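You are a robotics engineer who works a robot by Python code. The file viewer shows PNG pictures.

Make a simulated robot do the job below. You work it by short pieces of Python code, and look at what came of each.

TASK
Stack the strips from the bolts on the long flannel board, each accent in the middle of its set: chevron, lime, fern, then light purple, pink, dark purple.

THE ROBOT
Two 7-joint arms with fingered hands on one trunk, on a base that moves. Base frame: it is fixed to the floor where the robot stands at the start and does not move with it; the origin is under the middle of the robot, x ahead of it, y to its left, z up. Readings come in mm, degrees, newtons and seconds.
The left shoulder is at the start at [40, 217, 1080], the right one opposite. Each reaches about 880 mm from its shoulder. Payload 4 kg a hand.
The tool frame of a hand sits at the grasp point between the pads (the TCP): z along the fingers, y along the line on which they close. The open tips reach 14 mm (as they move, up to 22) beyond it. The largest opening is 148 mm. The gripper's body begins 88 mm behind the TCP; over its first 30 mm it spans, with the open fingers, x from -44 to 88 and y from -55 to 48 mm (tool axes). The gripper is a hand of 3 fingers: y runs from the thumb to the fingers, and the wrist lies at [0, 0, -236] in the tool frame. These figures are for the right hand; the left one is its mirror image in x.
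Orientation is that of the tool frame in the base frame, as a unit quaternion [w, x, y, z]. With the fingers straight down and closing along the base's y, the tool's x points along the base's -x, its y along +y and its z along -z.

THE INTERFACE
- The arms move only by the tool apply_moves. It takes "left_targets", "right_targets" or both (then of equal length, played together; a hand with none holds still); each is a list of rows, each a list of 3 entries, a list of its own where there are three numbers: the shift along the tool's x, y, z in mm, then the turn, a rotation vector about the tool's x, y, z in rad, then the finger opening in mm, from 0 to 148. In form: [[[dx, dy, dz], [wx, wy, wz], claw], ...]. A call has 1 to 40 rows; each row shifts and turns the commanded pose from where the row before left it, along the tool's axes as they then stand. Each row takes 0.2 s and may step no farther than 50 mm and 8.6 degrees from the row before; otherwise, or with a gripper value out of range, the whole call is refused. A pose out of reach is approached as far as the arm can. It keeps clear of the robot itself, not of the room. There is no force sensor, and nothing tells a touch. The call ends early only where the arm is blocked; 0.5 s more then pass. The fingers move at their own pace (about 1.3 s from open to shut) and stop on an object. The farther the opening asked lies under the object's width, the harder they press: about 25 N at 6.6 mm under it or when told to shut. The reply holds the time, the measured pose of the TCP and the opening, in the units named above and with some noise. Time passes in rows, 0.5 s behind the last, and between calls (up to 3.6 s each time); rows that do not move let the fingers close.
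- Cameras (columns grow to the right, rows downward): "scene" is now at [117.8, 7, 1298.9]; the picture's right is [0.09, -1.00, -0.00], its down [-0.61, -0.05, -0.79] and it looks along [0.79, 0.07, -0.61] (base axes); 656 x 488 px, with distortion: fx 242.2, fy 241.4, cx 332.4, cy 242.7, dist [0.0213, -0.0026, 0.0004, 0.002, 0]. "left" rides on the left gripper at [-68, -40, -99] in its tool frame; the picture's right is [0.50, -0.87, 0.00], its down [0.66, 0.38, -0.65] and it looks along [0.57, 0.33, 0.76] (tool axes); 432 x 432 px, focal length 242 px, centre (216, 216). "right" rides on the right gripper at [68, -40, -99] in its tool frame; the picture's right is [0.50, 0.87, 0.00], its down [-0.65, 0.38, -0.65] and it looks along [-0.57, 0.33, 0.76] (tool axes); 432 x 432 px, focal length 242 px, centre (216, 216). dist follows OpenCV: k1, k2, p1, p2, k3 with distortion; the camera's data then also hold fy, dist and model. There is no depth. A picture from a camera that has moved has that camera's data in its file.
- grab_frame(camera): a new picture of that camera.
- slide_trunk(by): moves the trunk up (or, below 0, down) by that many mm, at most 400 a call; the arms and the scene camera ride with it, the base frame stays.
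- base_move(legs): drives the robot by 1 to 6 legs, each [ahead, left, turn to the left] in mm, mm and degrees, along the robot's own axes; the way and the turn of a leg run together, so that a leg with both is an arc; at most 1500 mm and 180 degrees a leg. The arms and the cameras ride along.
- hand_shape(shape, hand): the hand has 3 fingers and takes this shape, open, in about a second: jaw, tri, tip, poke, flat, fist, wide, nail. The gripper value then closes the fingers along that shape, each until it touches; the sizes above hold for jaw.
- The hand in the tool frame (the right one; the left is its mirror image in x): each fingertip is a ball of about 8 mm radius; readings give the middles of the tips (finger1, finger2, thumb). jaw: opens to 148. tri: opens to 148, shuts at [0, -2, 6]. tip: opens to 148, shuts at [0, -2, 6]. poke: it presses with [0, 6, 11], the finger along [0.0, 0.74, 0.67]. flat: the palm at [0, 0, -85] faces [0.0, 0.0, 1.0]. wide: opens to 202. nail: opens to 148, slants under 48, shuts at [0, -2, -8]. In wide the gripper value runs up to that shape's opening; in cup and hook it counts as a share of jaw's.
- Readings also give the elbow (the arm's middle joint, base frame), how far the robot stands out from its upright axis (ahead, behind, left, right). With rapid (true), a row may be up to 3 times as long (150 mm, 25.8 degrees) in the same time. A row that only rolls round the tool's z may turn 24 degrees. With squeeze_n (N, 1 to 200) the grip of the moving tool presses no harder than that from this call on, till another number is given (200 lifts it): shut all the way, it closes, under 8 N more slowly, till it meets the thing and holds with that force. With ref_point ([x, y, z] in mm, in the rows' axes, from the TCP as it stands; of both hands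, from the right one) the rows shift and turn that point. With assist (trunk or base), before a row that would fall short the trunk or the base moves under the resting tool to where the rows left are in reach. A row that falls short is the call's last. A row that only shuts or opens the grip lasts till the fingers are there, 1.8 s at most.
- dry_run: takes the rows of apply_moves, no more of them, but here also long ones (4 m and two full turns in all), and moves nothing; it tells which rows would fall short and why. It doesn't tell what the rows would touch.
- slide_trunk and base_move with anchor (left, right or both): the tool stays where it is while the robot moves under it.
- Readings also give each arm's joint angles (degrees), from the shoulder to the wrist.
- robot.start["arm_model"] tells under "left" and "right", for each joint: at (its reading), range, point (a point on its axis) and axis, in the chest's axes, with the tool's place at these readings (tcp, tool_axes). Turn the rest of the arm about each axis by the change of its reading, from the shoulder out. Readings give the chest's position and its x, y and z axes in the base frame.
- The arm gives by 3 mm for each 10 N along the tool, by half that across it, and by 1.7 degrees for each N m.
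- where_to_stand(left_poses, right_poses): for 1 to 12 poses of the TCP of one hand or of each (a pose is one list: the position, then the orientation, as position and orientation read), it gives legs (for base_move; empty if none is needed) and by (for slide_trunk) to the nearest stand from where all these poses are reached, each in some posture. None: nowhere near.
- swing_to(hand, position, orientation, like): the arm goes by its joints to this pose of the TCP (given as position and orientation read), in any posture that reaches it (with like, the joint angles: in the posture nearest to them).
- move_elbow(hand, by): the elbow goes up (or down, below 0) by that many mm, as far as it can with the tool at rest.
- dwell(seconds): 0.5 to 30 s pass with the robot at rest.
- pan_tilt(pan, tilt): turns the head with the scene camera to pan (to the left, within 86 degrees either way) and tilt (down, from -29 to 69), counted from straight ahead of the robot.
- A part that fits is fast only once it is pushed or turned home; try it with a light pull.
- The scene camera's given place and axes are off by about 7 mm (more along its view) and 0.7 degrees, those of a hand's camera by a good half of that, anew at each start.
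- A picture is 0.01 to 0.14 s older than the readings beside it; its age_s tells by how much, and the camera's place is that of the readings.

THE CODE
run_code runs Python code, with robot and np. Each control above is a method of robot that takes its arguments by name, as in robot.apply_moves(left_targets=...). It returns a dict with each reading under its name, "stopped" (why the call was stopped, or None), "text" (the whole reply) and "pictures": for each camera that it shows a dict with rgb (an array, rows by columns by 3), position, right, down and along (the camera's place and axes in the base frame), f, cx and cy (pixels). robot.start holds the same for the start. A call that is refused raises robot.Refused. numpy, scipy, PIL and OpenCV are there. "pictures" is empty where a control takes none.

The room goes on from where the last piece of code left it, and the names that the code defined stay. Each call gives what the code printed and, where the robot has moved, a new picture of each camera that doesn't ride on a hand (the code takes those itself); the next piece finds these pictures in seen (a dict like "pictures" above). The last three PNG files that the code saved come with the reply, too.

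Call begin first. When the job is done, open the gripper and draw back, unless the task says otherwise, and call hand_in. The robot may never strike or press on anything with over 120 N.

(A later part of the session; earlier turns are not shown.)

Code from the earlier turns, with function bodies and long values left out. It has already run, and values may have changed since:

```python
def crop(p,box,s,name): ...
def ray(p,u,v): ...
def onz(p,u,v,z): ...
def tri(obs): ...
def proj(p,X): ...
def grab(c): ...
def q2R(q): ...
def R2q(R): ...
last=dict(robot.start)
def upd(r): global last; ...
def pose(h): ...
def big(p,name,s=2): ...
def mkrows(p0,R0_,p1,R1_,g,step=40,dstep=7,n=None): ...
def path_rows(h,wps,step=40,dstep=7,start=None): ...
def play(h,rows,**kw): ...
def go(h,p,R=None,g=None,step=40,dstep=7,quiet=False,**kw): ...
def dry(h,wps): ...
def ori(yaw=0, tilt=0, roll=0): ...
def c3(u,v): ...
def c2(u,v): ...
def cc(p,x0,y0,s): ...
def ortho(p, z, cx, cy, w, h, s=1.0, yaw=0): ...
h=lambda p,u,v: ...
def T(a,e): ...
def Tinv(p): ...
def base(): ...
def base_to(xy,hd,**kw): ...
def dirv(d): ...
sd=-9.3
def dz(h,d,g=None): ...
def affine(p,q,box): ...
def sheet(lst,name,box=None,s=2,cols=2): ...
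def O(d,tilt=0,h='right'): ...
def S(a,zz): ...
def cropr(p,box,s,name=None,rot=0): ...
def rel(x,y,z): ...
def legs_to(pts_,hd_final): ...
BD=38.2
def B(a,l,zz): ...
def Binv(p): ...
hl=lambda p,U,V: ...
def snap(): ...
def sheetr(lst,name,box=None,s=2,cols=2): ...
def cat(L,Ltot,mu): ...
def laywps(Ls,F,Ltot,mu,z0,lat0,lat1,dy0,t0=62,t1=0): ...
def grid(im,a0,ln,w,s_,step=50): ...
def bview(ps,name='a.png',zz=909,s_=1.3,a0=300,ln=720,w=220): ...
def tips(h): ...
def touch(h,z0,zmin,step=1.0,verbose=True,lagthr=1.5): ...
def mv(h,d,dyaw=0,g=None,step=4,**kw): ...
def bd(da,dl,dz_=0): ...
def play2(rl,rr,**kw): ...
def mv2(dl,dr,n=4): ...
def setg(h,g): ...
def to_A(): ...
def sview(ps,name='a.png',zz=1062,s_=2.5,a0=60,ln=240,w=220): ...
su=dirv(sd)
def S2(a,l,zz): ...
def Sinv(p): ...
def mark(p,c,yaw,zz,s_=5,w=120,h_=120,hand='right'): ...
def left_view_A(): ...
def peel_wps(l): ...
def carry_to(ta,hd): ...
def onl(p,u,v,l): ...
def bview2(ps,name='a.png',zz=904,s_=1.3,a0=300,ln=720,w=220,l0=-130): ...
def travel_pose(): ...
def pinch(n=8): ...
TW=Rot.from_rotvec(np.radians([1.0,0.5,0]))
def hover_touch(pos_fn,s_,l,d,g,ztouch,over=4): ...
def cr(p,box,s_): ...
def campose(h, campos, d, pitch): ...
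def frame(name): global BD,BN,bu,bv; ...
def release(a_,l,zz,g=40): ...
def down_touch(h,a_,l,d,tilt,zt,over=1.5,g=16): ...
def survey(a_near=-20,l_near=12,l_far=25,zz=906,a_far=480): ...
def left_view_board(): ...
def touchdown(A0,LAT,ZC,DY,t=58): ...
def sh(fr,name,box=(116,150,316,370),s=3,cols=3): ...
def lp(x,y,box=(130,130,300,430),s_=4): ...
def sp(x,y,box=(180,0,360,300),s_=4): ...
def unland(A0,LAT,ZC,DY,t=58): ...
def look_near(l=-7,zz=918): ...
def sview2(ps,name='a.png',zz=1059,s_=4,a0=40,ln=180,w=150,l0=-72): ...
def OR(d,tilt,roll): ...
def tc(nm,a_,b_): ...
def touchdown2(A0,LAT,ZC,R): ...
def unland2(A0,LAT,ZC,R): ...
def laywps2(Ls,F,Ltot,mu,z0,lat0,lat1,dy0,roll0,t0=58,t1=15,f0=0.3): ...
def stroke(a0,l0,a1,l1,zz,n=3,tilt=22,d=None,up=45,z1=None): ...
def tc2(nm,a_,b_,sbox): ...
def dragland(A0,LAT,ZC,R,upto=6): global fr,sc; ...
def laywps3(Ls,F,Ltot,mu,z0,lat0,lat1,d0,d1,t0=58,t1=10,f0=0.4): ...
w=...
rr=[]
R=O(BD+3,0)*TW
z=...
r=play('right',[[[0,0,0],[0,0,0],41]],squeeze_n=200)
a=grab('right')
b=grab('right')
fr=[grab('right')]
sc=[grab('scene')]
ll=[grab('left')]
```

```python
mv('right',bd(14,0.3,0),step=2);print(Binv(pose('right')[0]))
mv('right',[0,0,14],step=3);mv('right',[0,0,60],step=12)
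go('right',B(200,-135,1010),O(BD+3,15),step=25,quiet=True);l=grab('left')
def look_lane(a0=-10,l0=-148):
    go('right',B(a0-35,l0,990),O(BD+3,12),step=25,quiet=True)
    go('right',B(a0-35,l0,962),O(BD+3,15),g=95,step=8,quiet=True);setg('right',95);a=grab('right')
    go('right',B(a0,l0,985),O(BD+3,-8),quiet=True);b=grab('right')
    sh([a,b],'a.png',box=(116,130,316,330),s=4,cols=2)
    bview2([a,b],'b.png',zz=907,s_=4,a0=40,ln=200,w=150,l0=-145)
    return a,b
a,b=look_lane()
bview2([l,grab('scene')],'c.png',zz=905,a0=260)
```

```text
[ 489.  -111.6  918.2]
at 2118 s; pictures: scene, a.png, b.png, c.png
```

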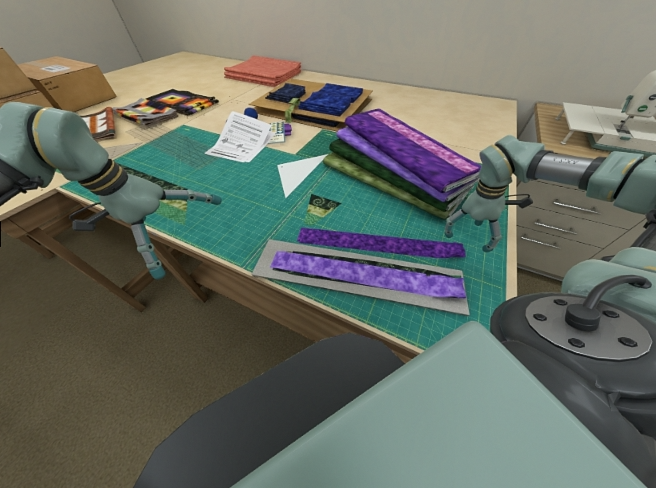

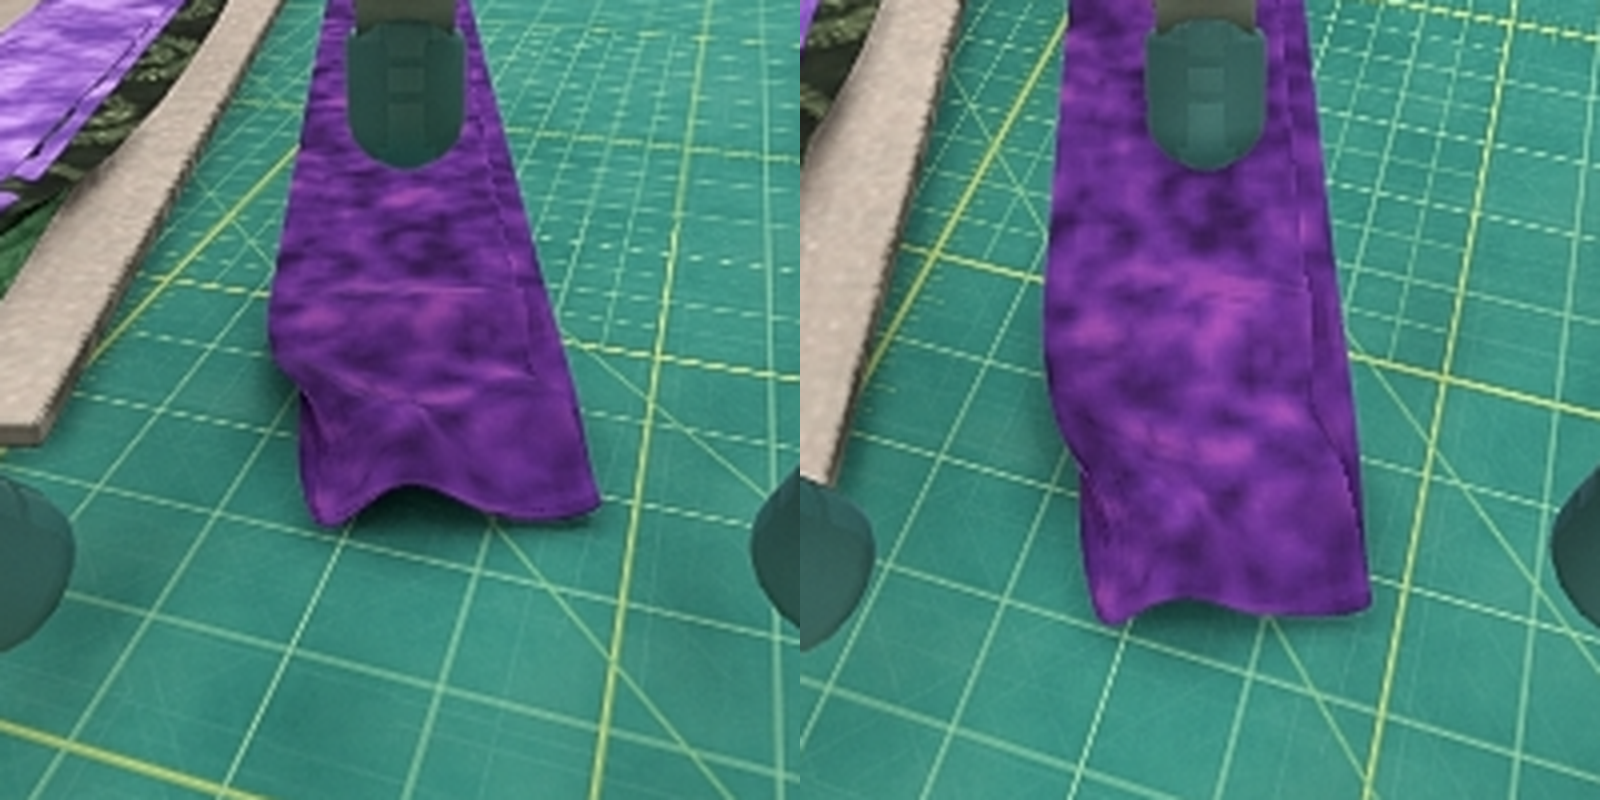

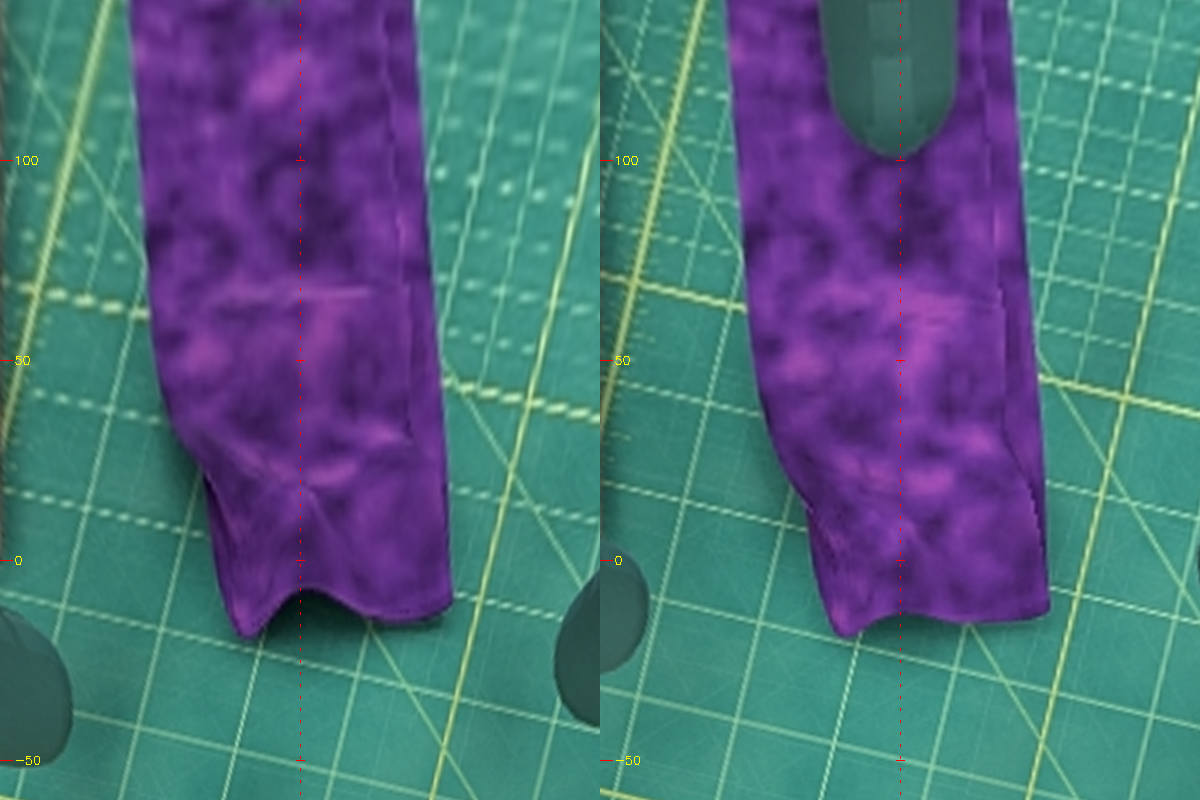

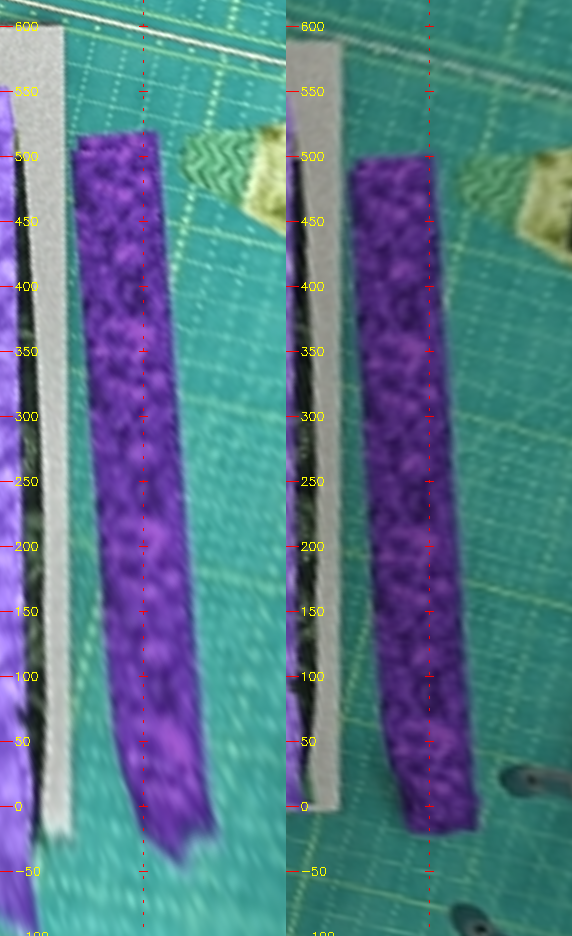

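```python
travel_pose()
to_A()
left_view_A()
go('right',S2(0,-68,1180),O(sd,0),g=110,quiet=True)
go('right',S2(-20,-68,1125),O(sd,0),step=15,quiet=True);a=grab('right')
go('right',S2(-60,-68,1095),O(sd,25),step=15,quiet=True);b=grab('right')
sh([a,b],'a.png',box=(116,130,316,330),s=4,cols=2)
sview2([a,b],'b.png',l0=-68,zz=1058)
```

```text
base [  95.9 -192.3   24.7] [-317.1  174.5] None [-471.0, 35.0]
at 2143 s; pictures: scene, a.png, b.png
```

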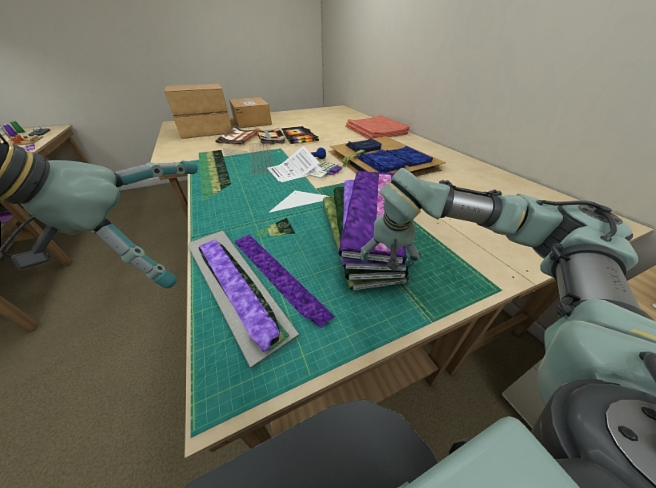

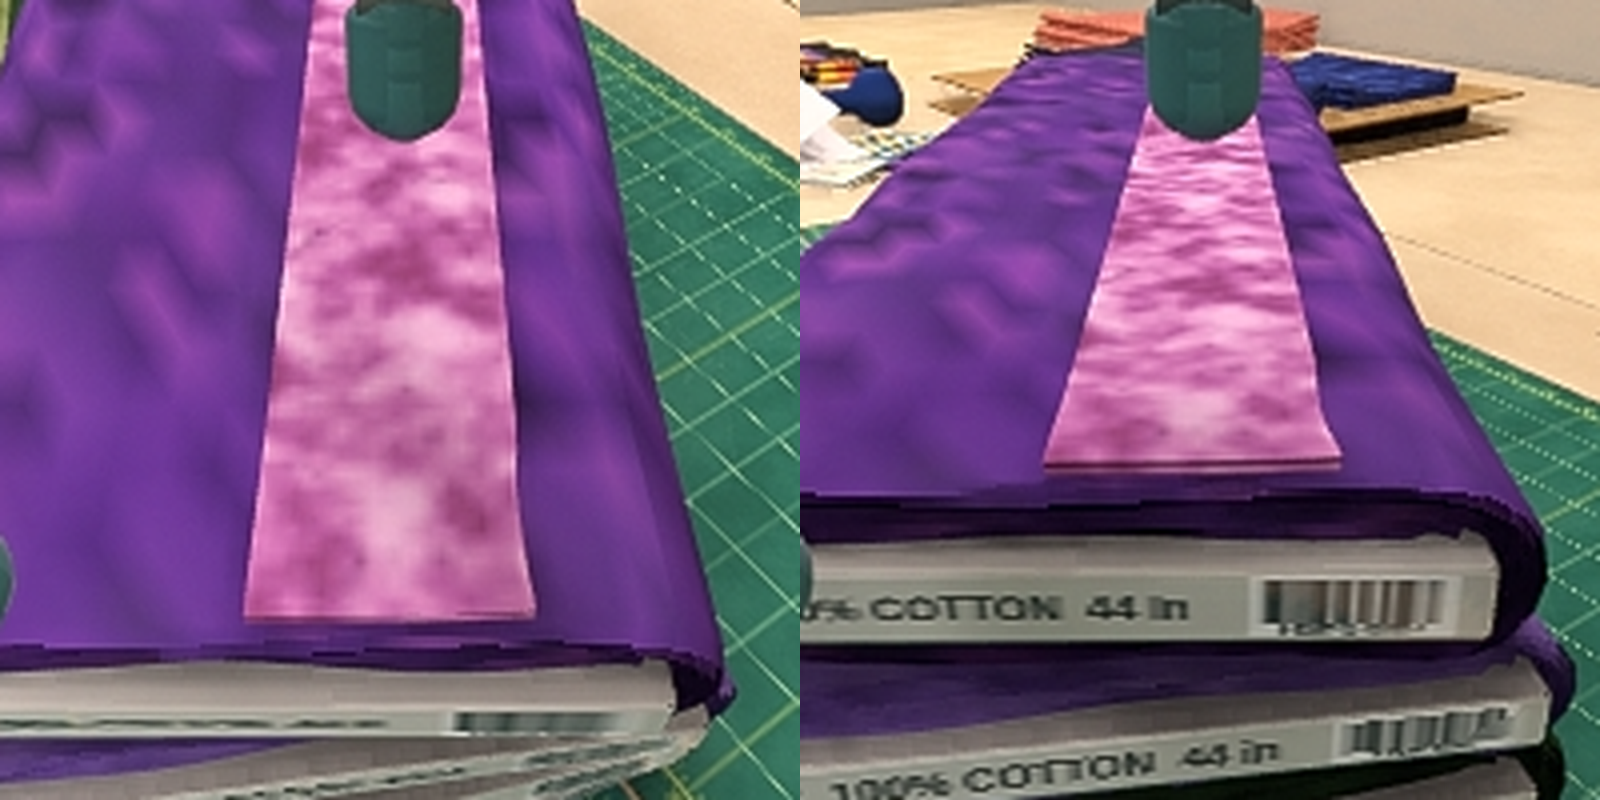

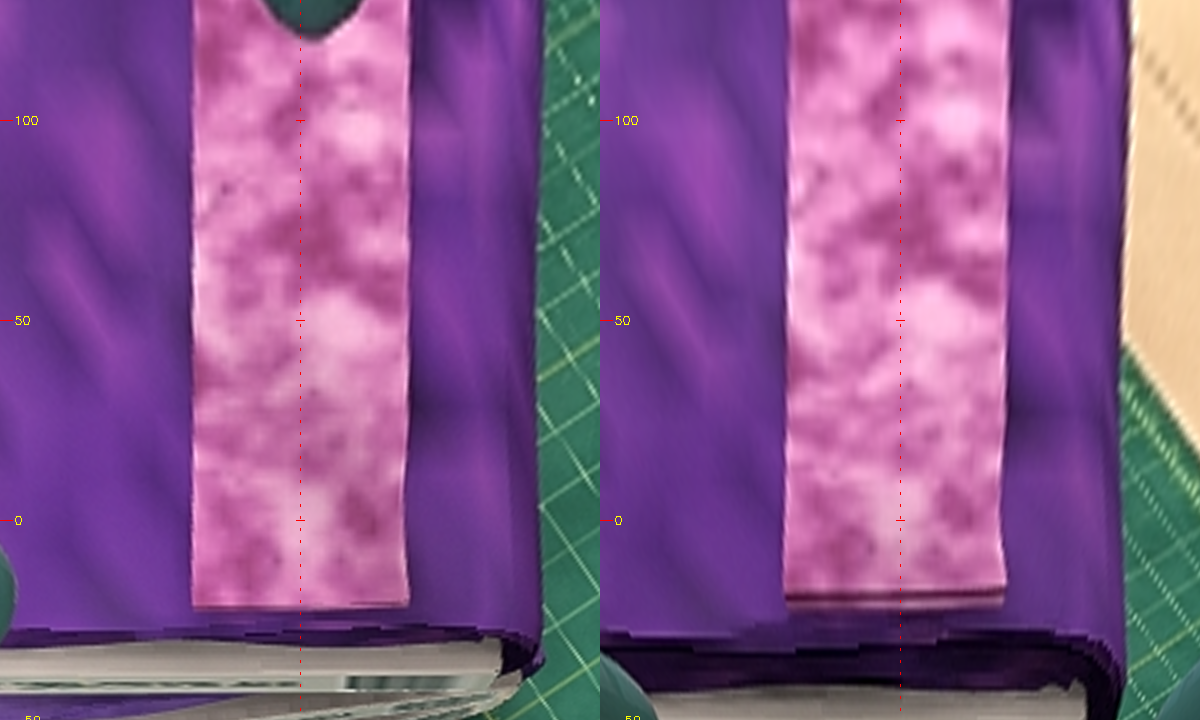

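```python
R=O(sd,0)
go('right',S2(-6,-65.5,1115),R,g=39,step=15,quiet=True);setg('right',39)
go('right',S2(-6,-65.5,1086),R,step=6,quiet=True)
go('right',S2(-6,-65.5,1074),R,step=3);b=grab('right')
for k in range(3):
    upd(robot.dwell(seconds=0.5));print([Sinv(t) for t in tips('right')])
sh([b],'a.png',box=(116,130,316,330),s=4,cols=1)
```

```text
right at [ 751.7 -337.  1073.5] err [ 1.1 -0.7 -0.5] ang 0.1 open 38.6
[array([ -17.9,  -42.1, 1068.5]), array([  22.4,  -65.4, 1067.7]), array([ -18. ,  -89.5, 1067.9])]
[array([ -17.9,  -42.1, 1068.5]), array([  22.4,  -65.4, 1067.7]), array([ -18. ,  -89.5, 1067.9])]
[array([ -17.9,  -42.1, 1068.5]), array([  22.4,  -65.4, 1067.7]), array([ -18. ,  -89.5, 1067.9])]
at 2149 s; pictures: scene, a.png
```

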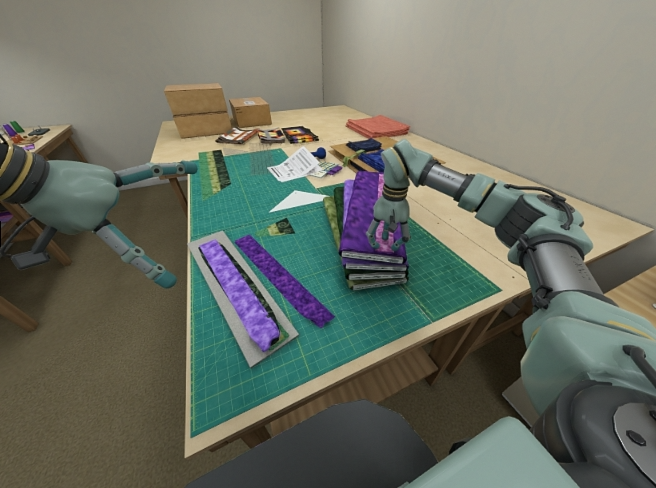

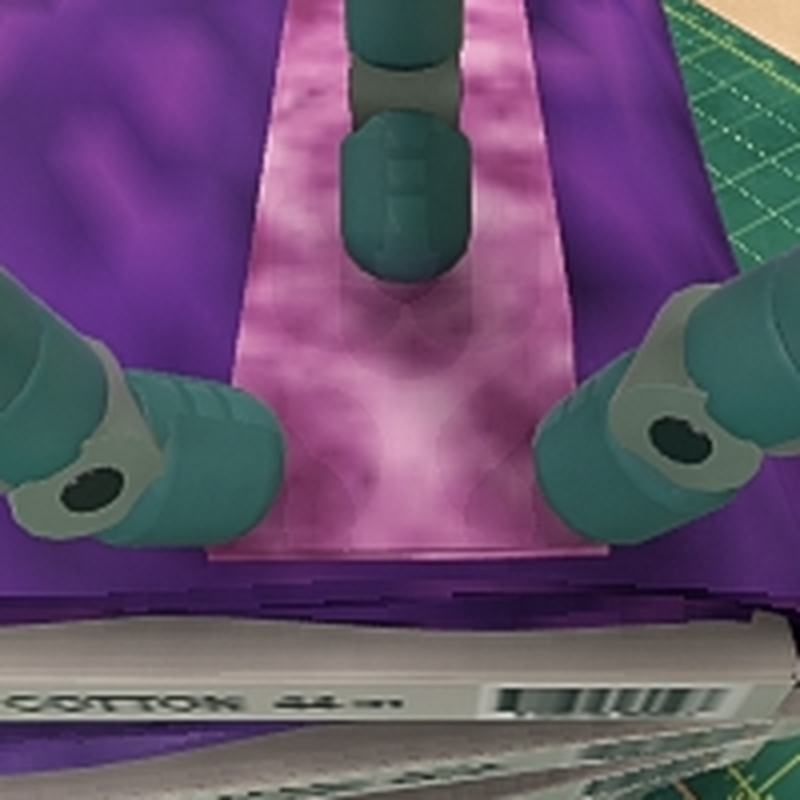

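```python
mv('right',[*(-1*su),0])
z=1074
for k in range(8):
    p0=grab('right');r=dz('right',-1);z-=1;p=grab('right')
    try: sc=(affine(p0,p,(60,10,370,140))[0,0]-1)*100
    except Exception: sc=np.nan
    print(z,round(r['right_position'][2]-z,1),round(sc,2),r['right_opening'])
lag=r['right_position'][2]-z
if lag<2.3: r=dz('right',-1);z-=1;print(z,r['right_position'][2]-z)
sh([grab('right')],'b.png',box=(116,130,316,330),s=4,cols=1)
print([Sinv(t) for t in tips('right')])
```

```text
1073 0.7 0.39 38.6
1072 1.1 0.09 38.6
1071 0.6 0.62 38.6
1070 1.3 0.09 38.6
1069 0.1 0.51 38.4
1068 0.8 0.16 38.7
1067 1.2 0.55 40.6
1066 1.7 -0.3 31.6
1065 2.900000000000091
[array([ -16.3,  -47.1, 1064.2]), array([  12.2,  -64.3, 1063.7]), array([ -17.1,  -83.4, 1063.5])]
at 2156 s; pictures: scene, b.png
```

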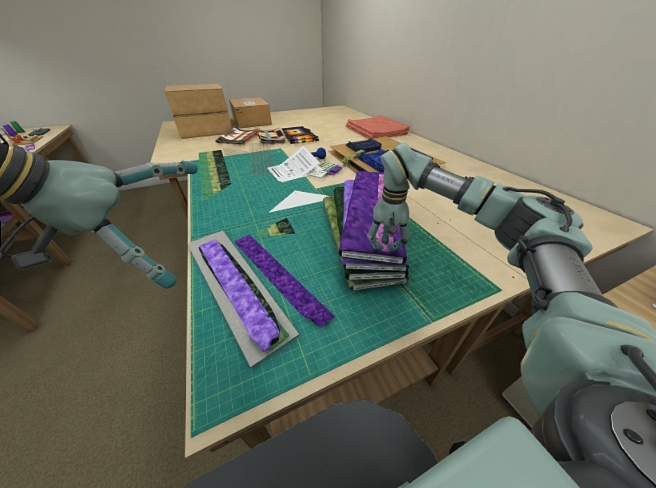

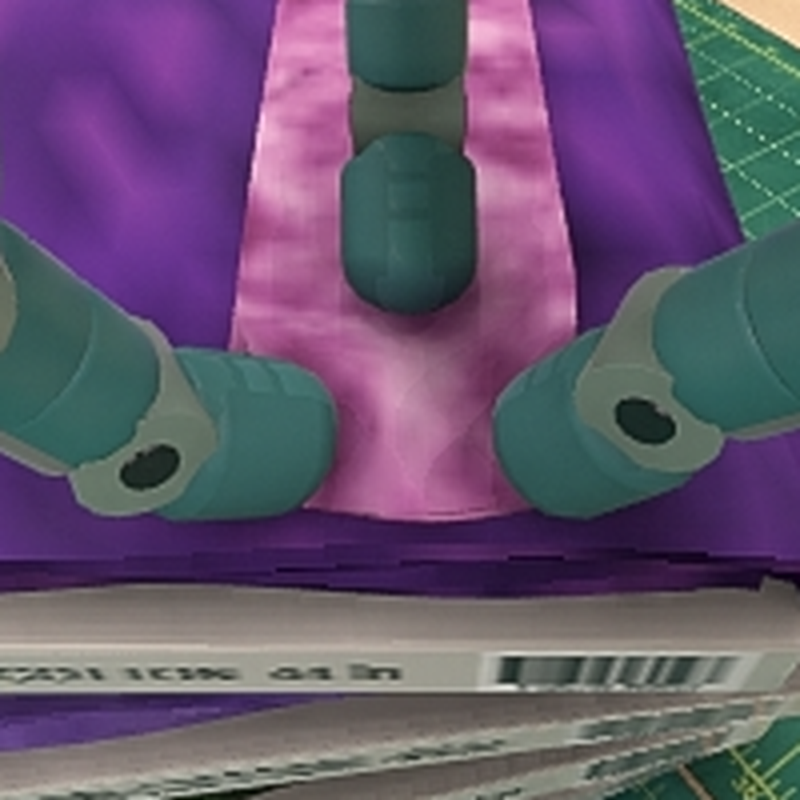

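```python
for k in range(3): dz('right',3)
r=play('right',[[[0,0,0],[0,0,0],50]],squeeze_n=200);a=grab('right')
go('right',S2(-20,-66,1115),O(sd,0),g=100,step=10,quiet=True);setg('right',100);b=grab('right')
go('right',S2(-60,-66,1095),O(sd,25),step=15,quiet=True);c=grab('right')
sh([a,b,c],'a.png',box=(116,130,316,330),s=3,cols=3)
sview2([b,c],'b.png',l0=-68,zz=1058)
```

```text
at 2162 s; pictures: scene, a.png, b.png
```

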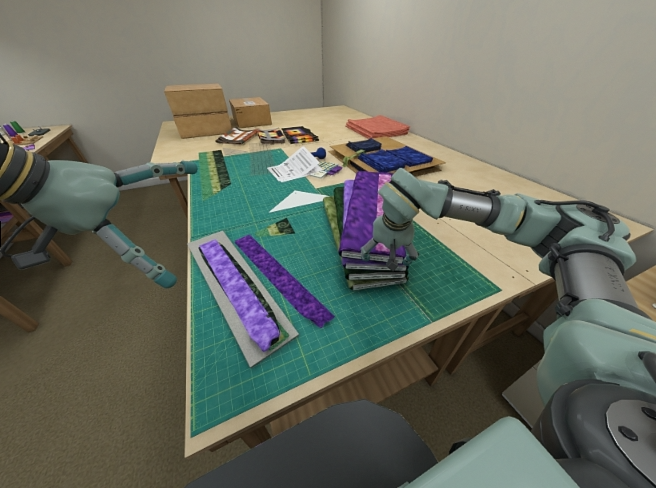

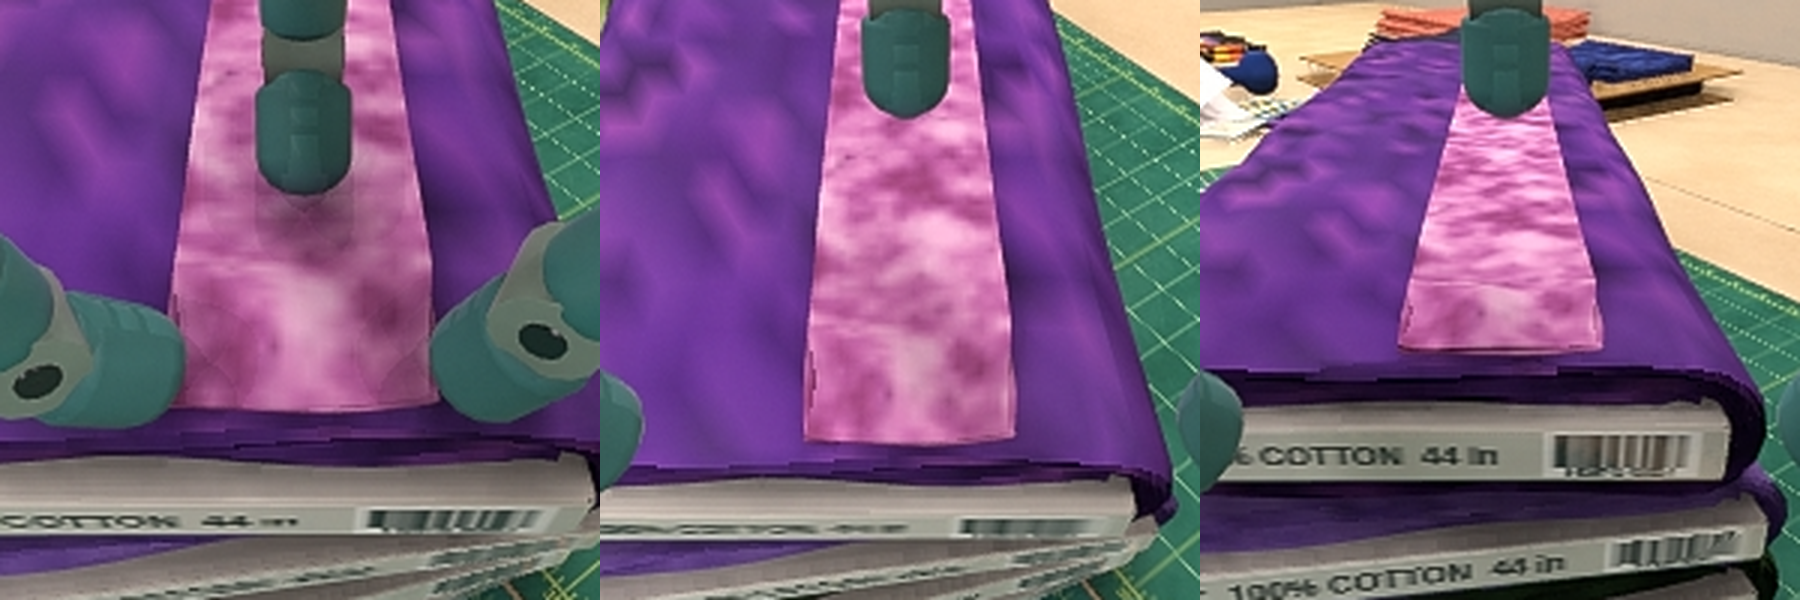

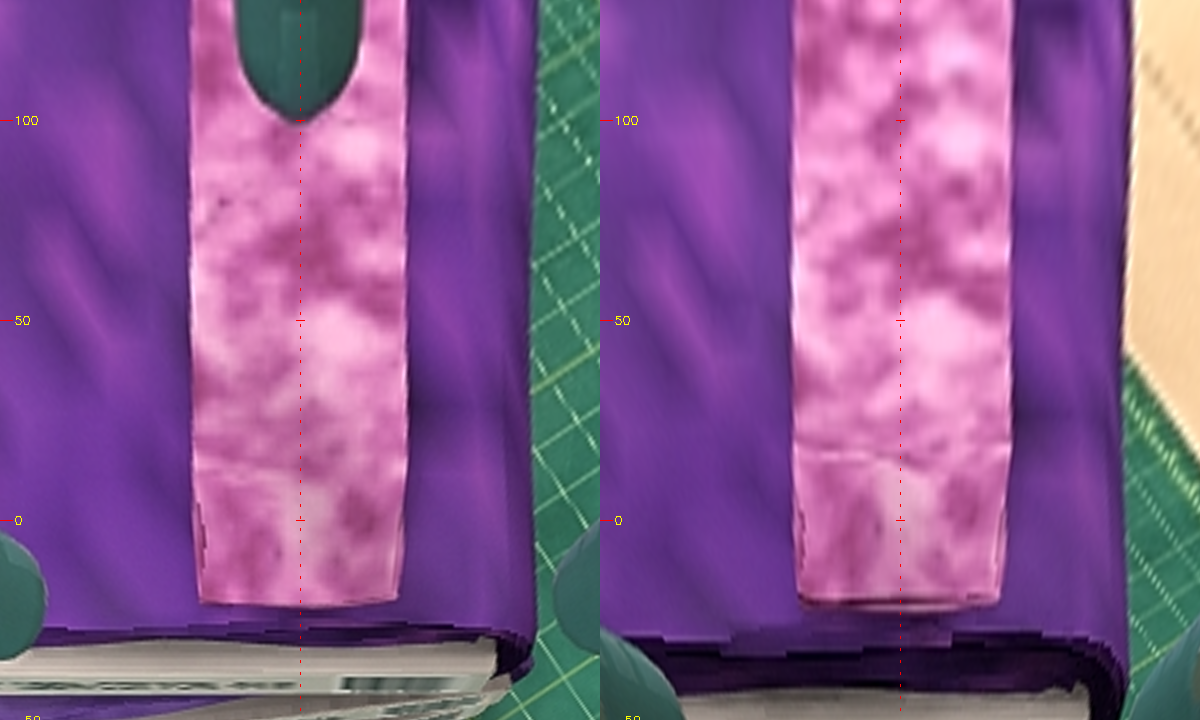

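```python
R=O(sd,0)
go('right',S2(-5,-65.5,1115),R,g=39,step=15,quiet=True);setg('right',39)
go('right',S2(-5,-65.5,1086),R,step=6,quiet=True)
go('right',S2(-5,-65.5,1072),R,step=3);b=grab('right')
print([Sinv(t) for t in tips('right')])
r=play('right',[[[0,0,2.5],[0,0,0],39]]*2+[[[0,0,2.0],[0,0,0],39],[[0,0,0],[0,0,0],39]]+[[[0,0,0],[0,0,0],0]]*8,squeeze_n=10)
print(r['right_position'],r['right_opening'],r['right_fingertips']);c=grab('right')
r=play('right',[[[0,0,0],[0,0,0],0]]*4);print(r['right_position'],r['right_opening'],r['right_fingertips'])
r=play('right',[[[0,0,-4],[0,0,0],0]]*3);print(r['right_position'],r['right_opening'],r['right_fingertips']);d=grab('right')
r=play('right',[[[0,0,-5],[0,0,0],0]]*4);print(r['right_position'],r['right_opening'],r['right_fingertips']);e=grab('right')
sh([b,c,d,e],'a.png',box=(116,130,316,330),s=3.5,cols=2)
crop(grab('left'),(60,120,160,200),9,'b.png')
```

```text
right at [ 750.1 -335.7 1072.6] err [-1.5  0.7  0.6] ang 0.2 open 38.6
[array([ -21.1,  -41.5, 1066.9]), array([  21.3,  -64.8, 1065.8]), array([ -20.1,  -88.5, 1066.9])]
[752.3, -336.0, 1070.6] 0.4 [[10.5, 6.1, 6.6], [-9.6, 4.9, 7.1], [0.9, -9.3, 7.5]]
[750.8, -335.9, 1070.0] 1.5 [[8.7, 6.8, 5.8], [-8.4, 5.0, 6.0], [0.2, -6.9, 6.7]]
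[749.9, -336.7, 1076.6] 1.4 [[9.4, 6.2, 5.8], [-8.4, 5.0, 6.0], [0.2, -6.9, 6.7]]
[751.0, -336.5, 1096.5] 1.4 [[9.4, 6.2, 5.8], [-8.4, 5.0, 6.0], [0.2, -6.9, 6.7]]
at 2173 s; pictures: scene, a.png, b.png
```

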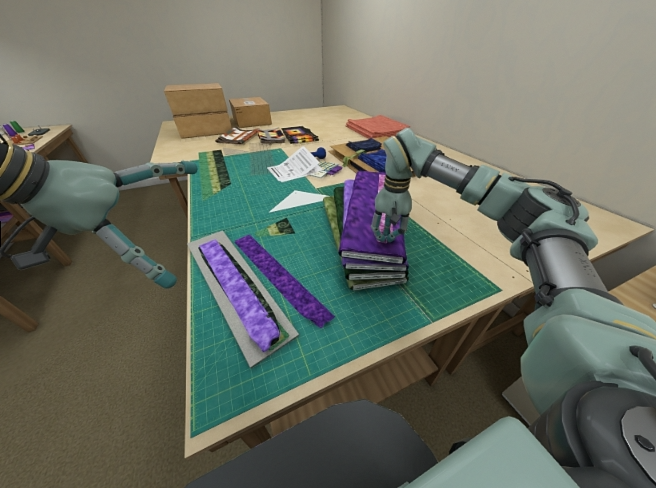

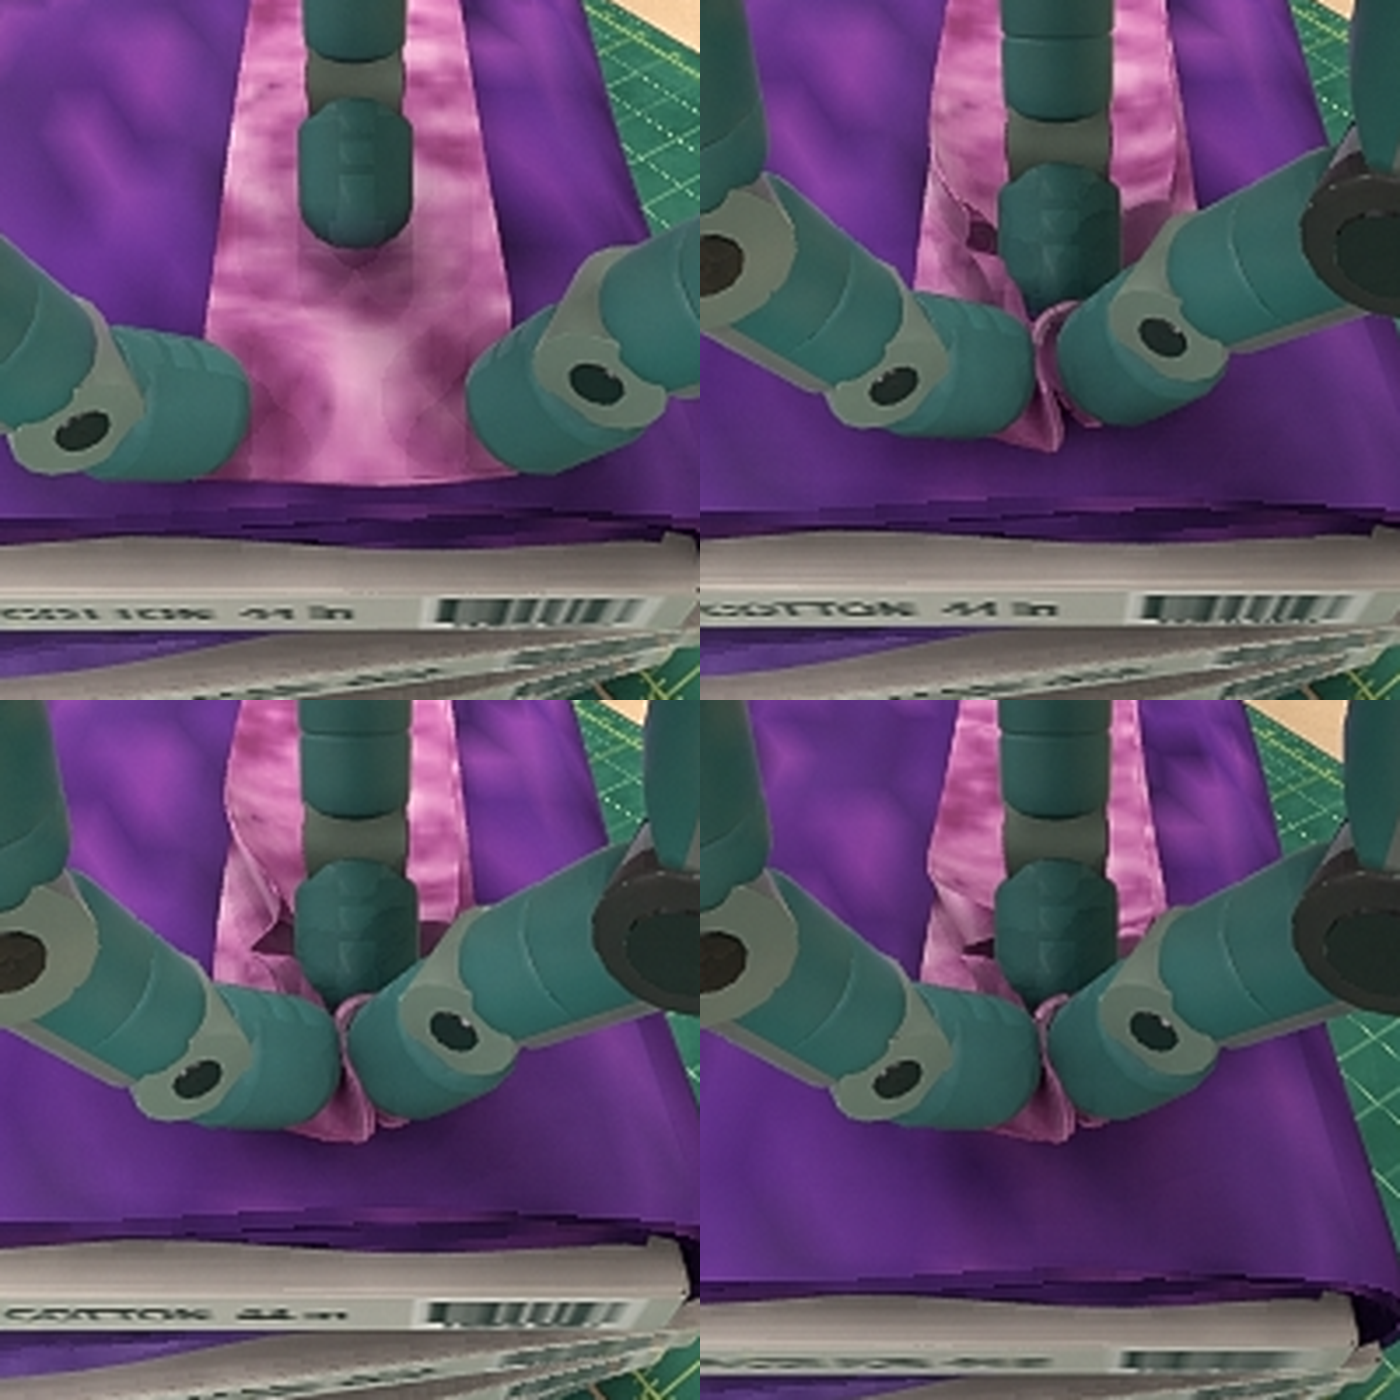

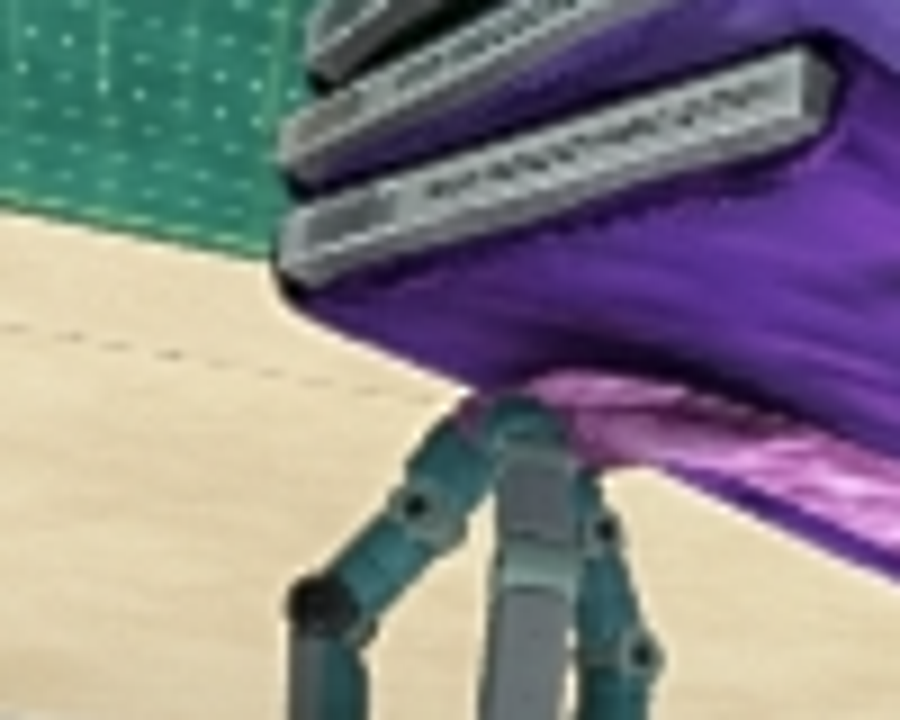

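```python
w=peel_wps(-66)
w[0]=(S2(20,-66,1180),O(sd,10))
fr=[];sc=[]
for k in range(len(w)):
    play('right',path_rows('right',[w[k]],step=12,dstep=3));snap();sc.append(grab('scene'))
    print(last['right_opening'],last['right_fingertips'])
upd(robot.dwell(seconds=2))
sh(fr,'a.png',box=(100,0,432,432),s=1.6,cols=3)
crop(grab('scene'),(300,0,480,300),3,'b.png')
sh([grab('right')],'c.png',box=(116,130,316,400),s=3,cols=1)
```

```text
1.4 [[9.4, 6.2, 5.8], [-8.4, 5.0, 6.0], [0.2, -6.9, 6.7]]
1.2 [[9.4, 6.2, 5.8], [-8.4, 5.0, 6.0], [0.2, -6.9, 6.7]]
1.2 [[9.4, 6.2, 5.8], [-8.4, 5.0, 6.0], [0.2, -6.9, 6.7]]
1.2 [[9.4, 6.2, 5.8], [-8.4, 5.0, 6.0], [0.2, -6.9, 6.7]]
1.2 [[9.4, 6.2, 5.8], [-8.4, 5.0, 6.0], [0.2, -6.9, 6.7]]
1.2 [[9.4, 6.2, 5.8], [-8.4, 5.0, 6.0], [0.2, -6.9, 6.7]]
at 2190 s; pictures: scene, a.png, b.png, c.png
```

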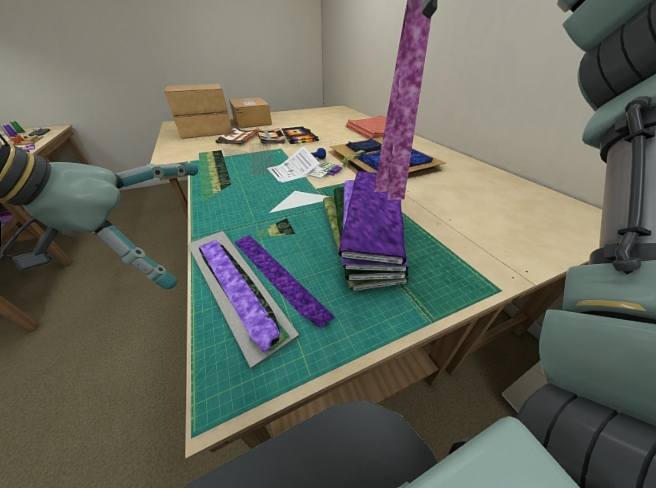

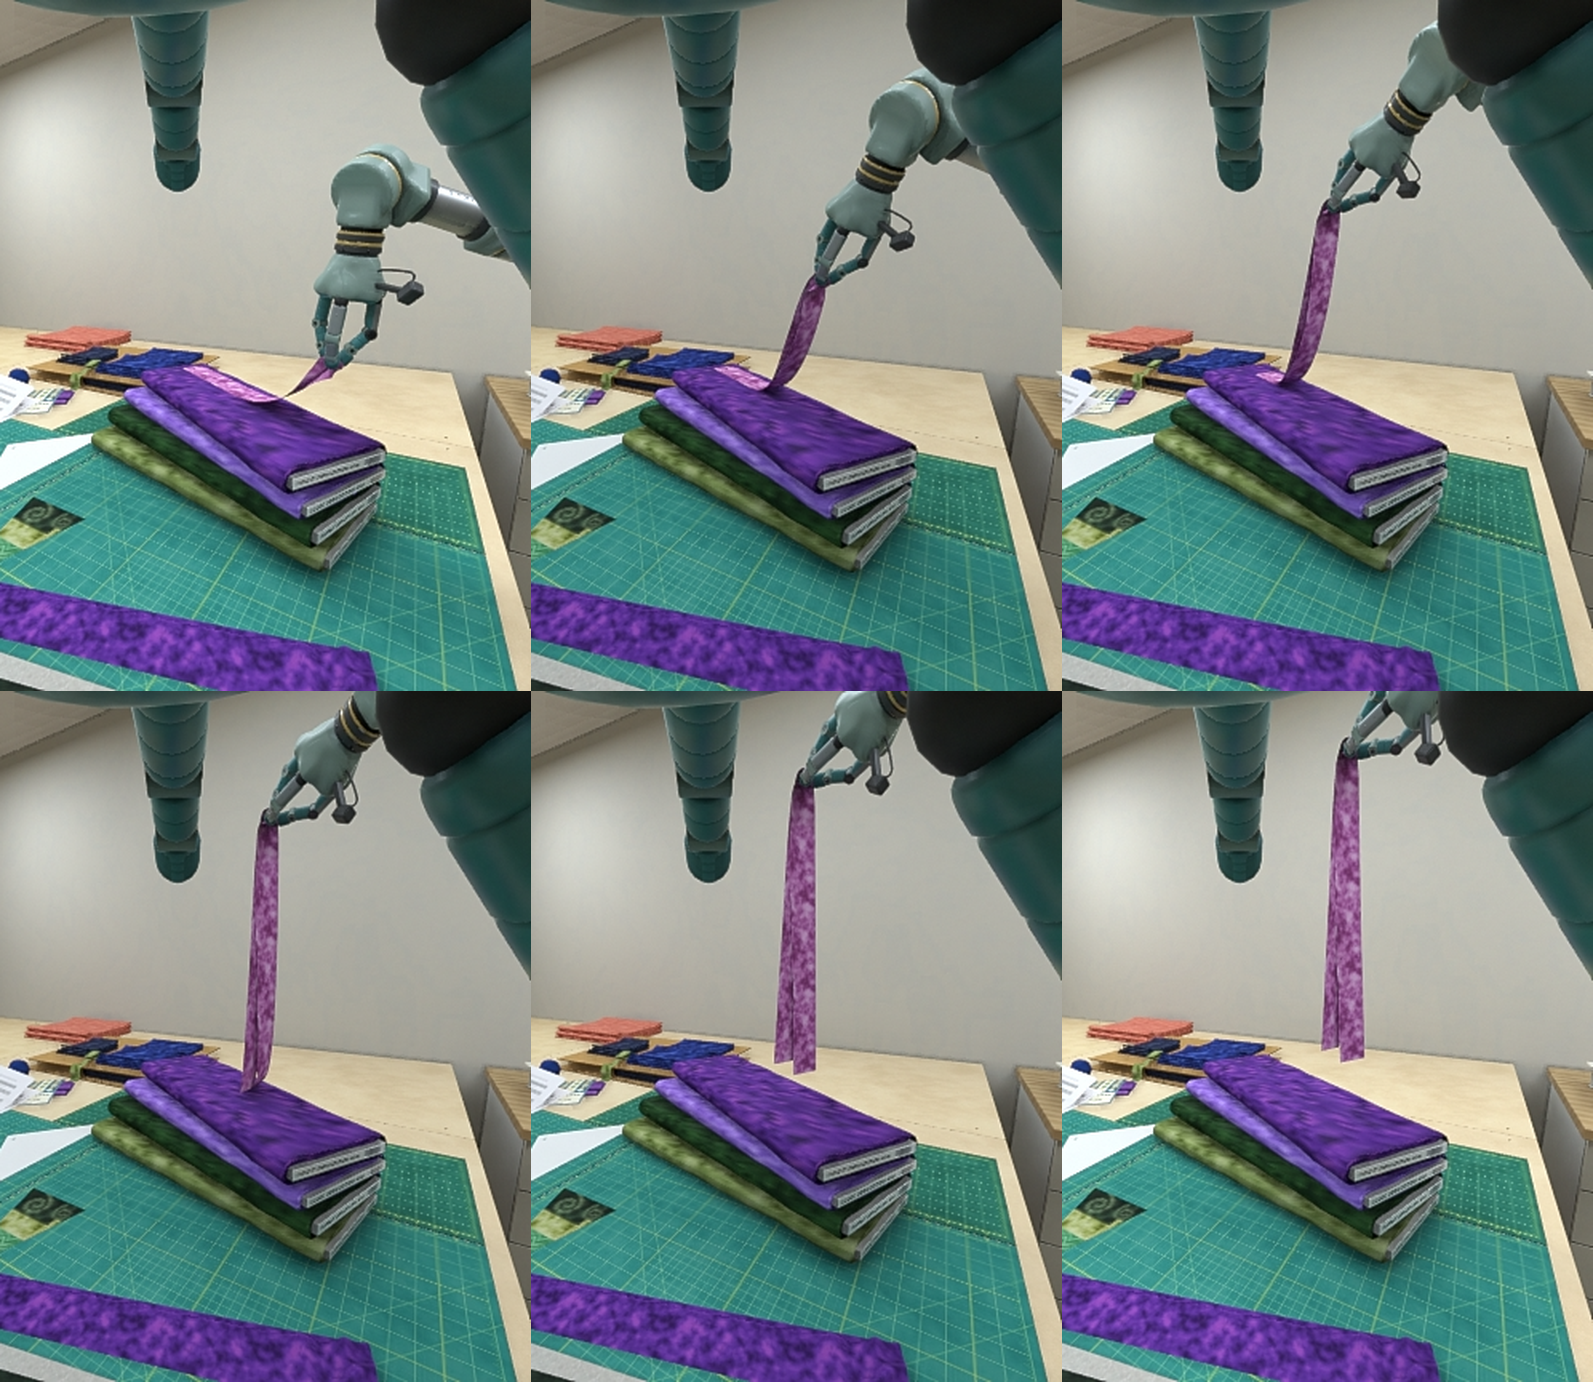

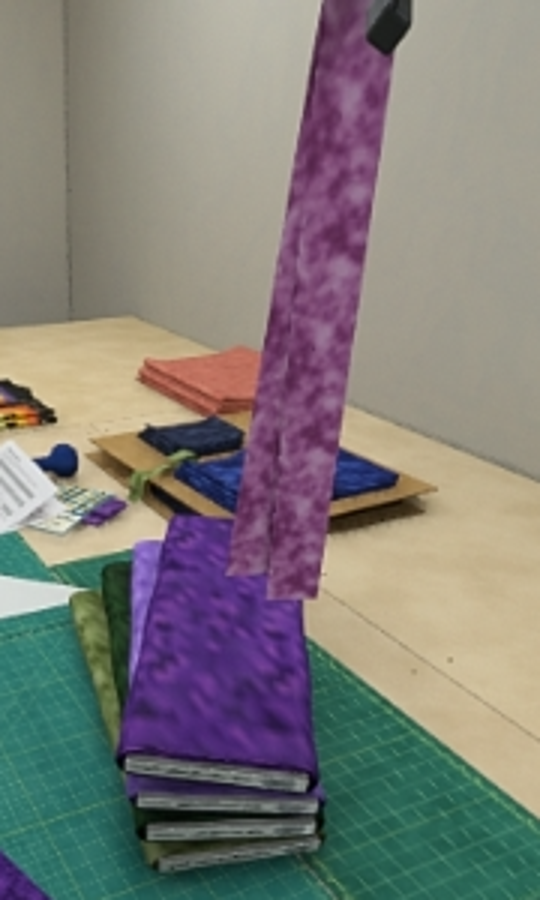

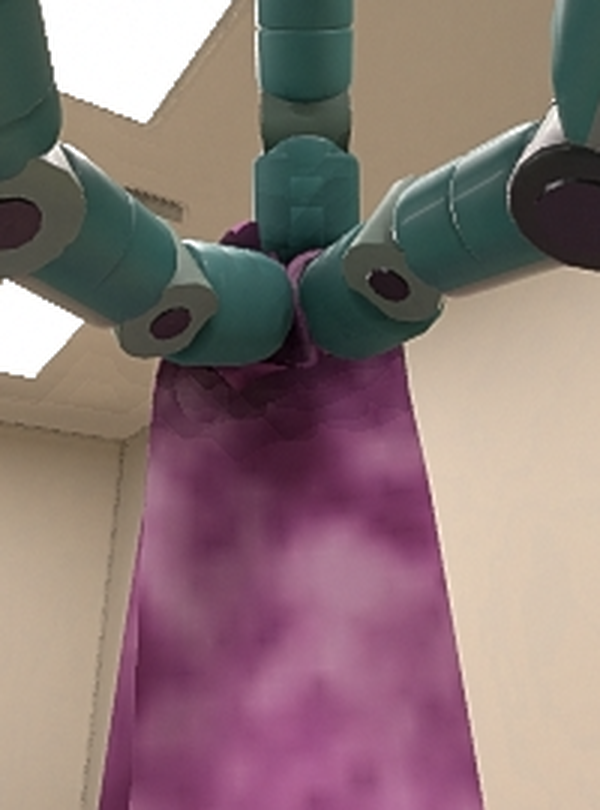

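```python
carry_to(335,-52)
upd(robot.pan_tilt(pan=5,tilt=50))
left_view_board()
w=[(B(400,10,1540),O(BD,58)),(B(530,5,1500),O(BD,58))]
r=play('right',path_rows('right',w,step=10,dstep=2));upd(robot.dwell(seconds=7))
print(Binv(pose('right')[0]),last['right_fingertips'])
ls=[grab('left')];ss=[grab('scene')]
go('right',B(530,5,1500),OR(BD,58,25),step=3,dstep=2,quiet=True);upd(robot.dwell(seconds=5));ls.append(grab('left'));ss.append(grab('scene'))
sh(ls,'a.png',box=(132,2,302,302),s=3.5,cols=2);sheet(ss,'b.png',box=(180,0,360,300),s=3.5,cols=2)
```

```text
base [485.5 539.  -52.7] [ 340.9 -329.3] None 1.1 [-471.0, 34.0]
[ 530.3    4.7 1499.8] [[9.4, 6.2, 5.8], [-8.4, 5.0, 6.0], [0.2, -6.9, 6.7]]
at 2242 s; pictures: scene, a.png, b.png
```

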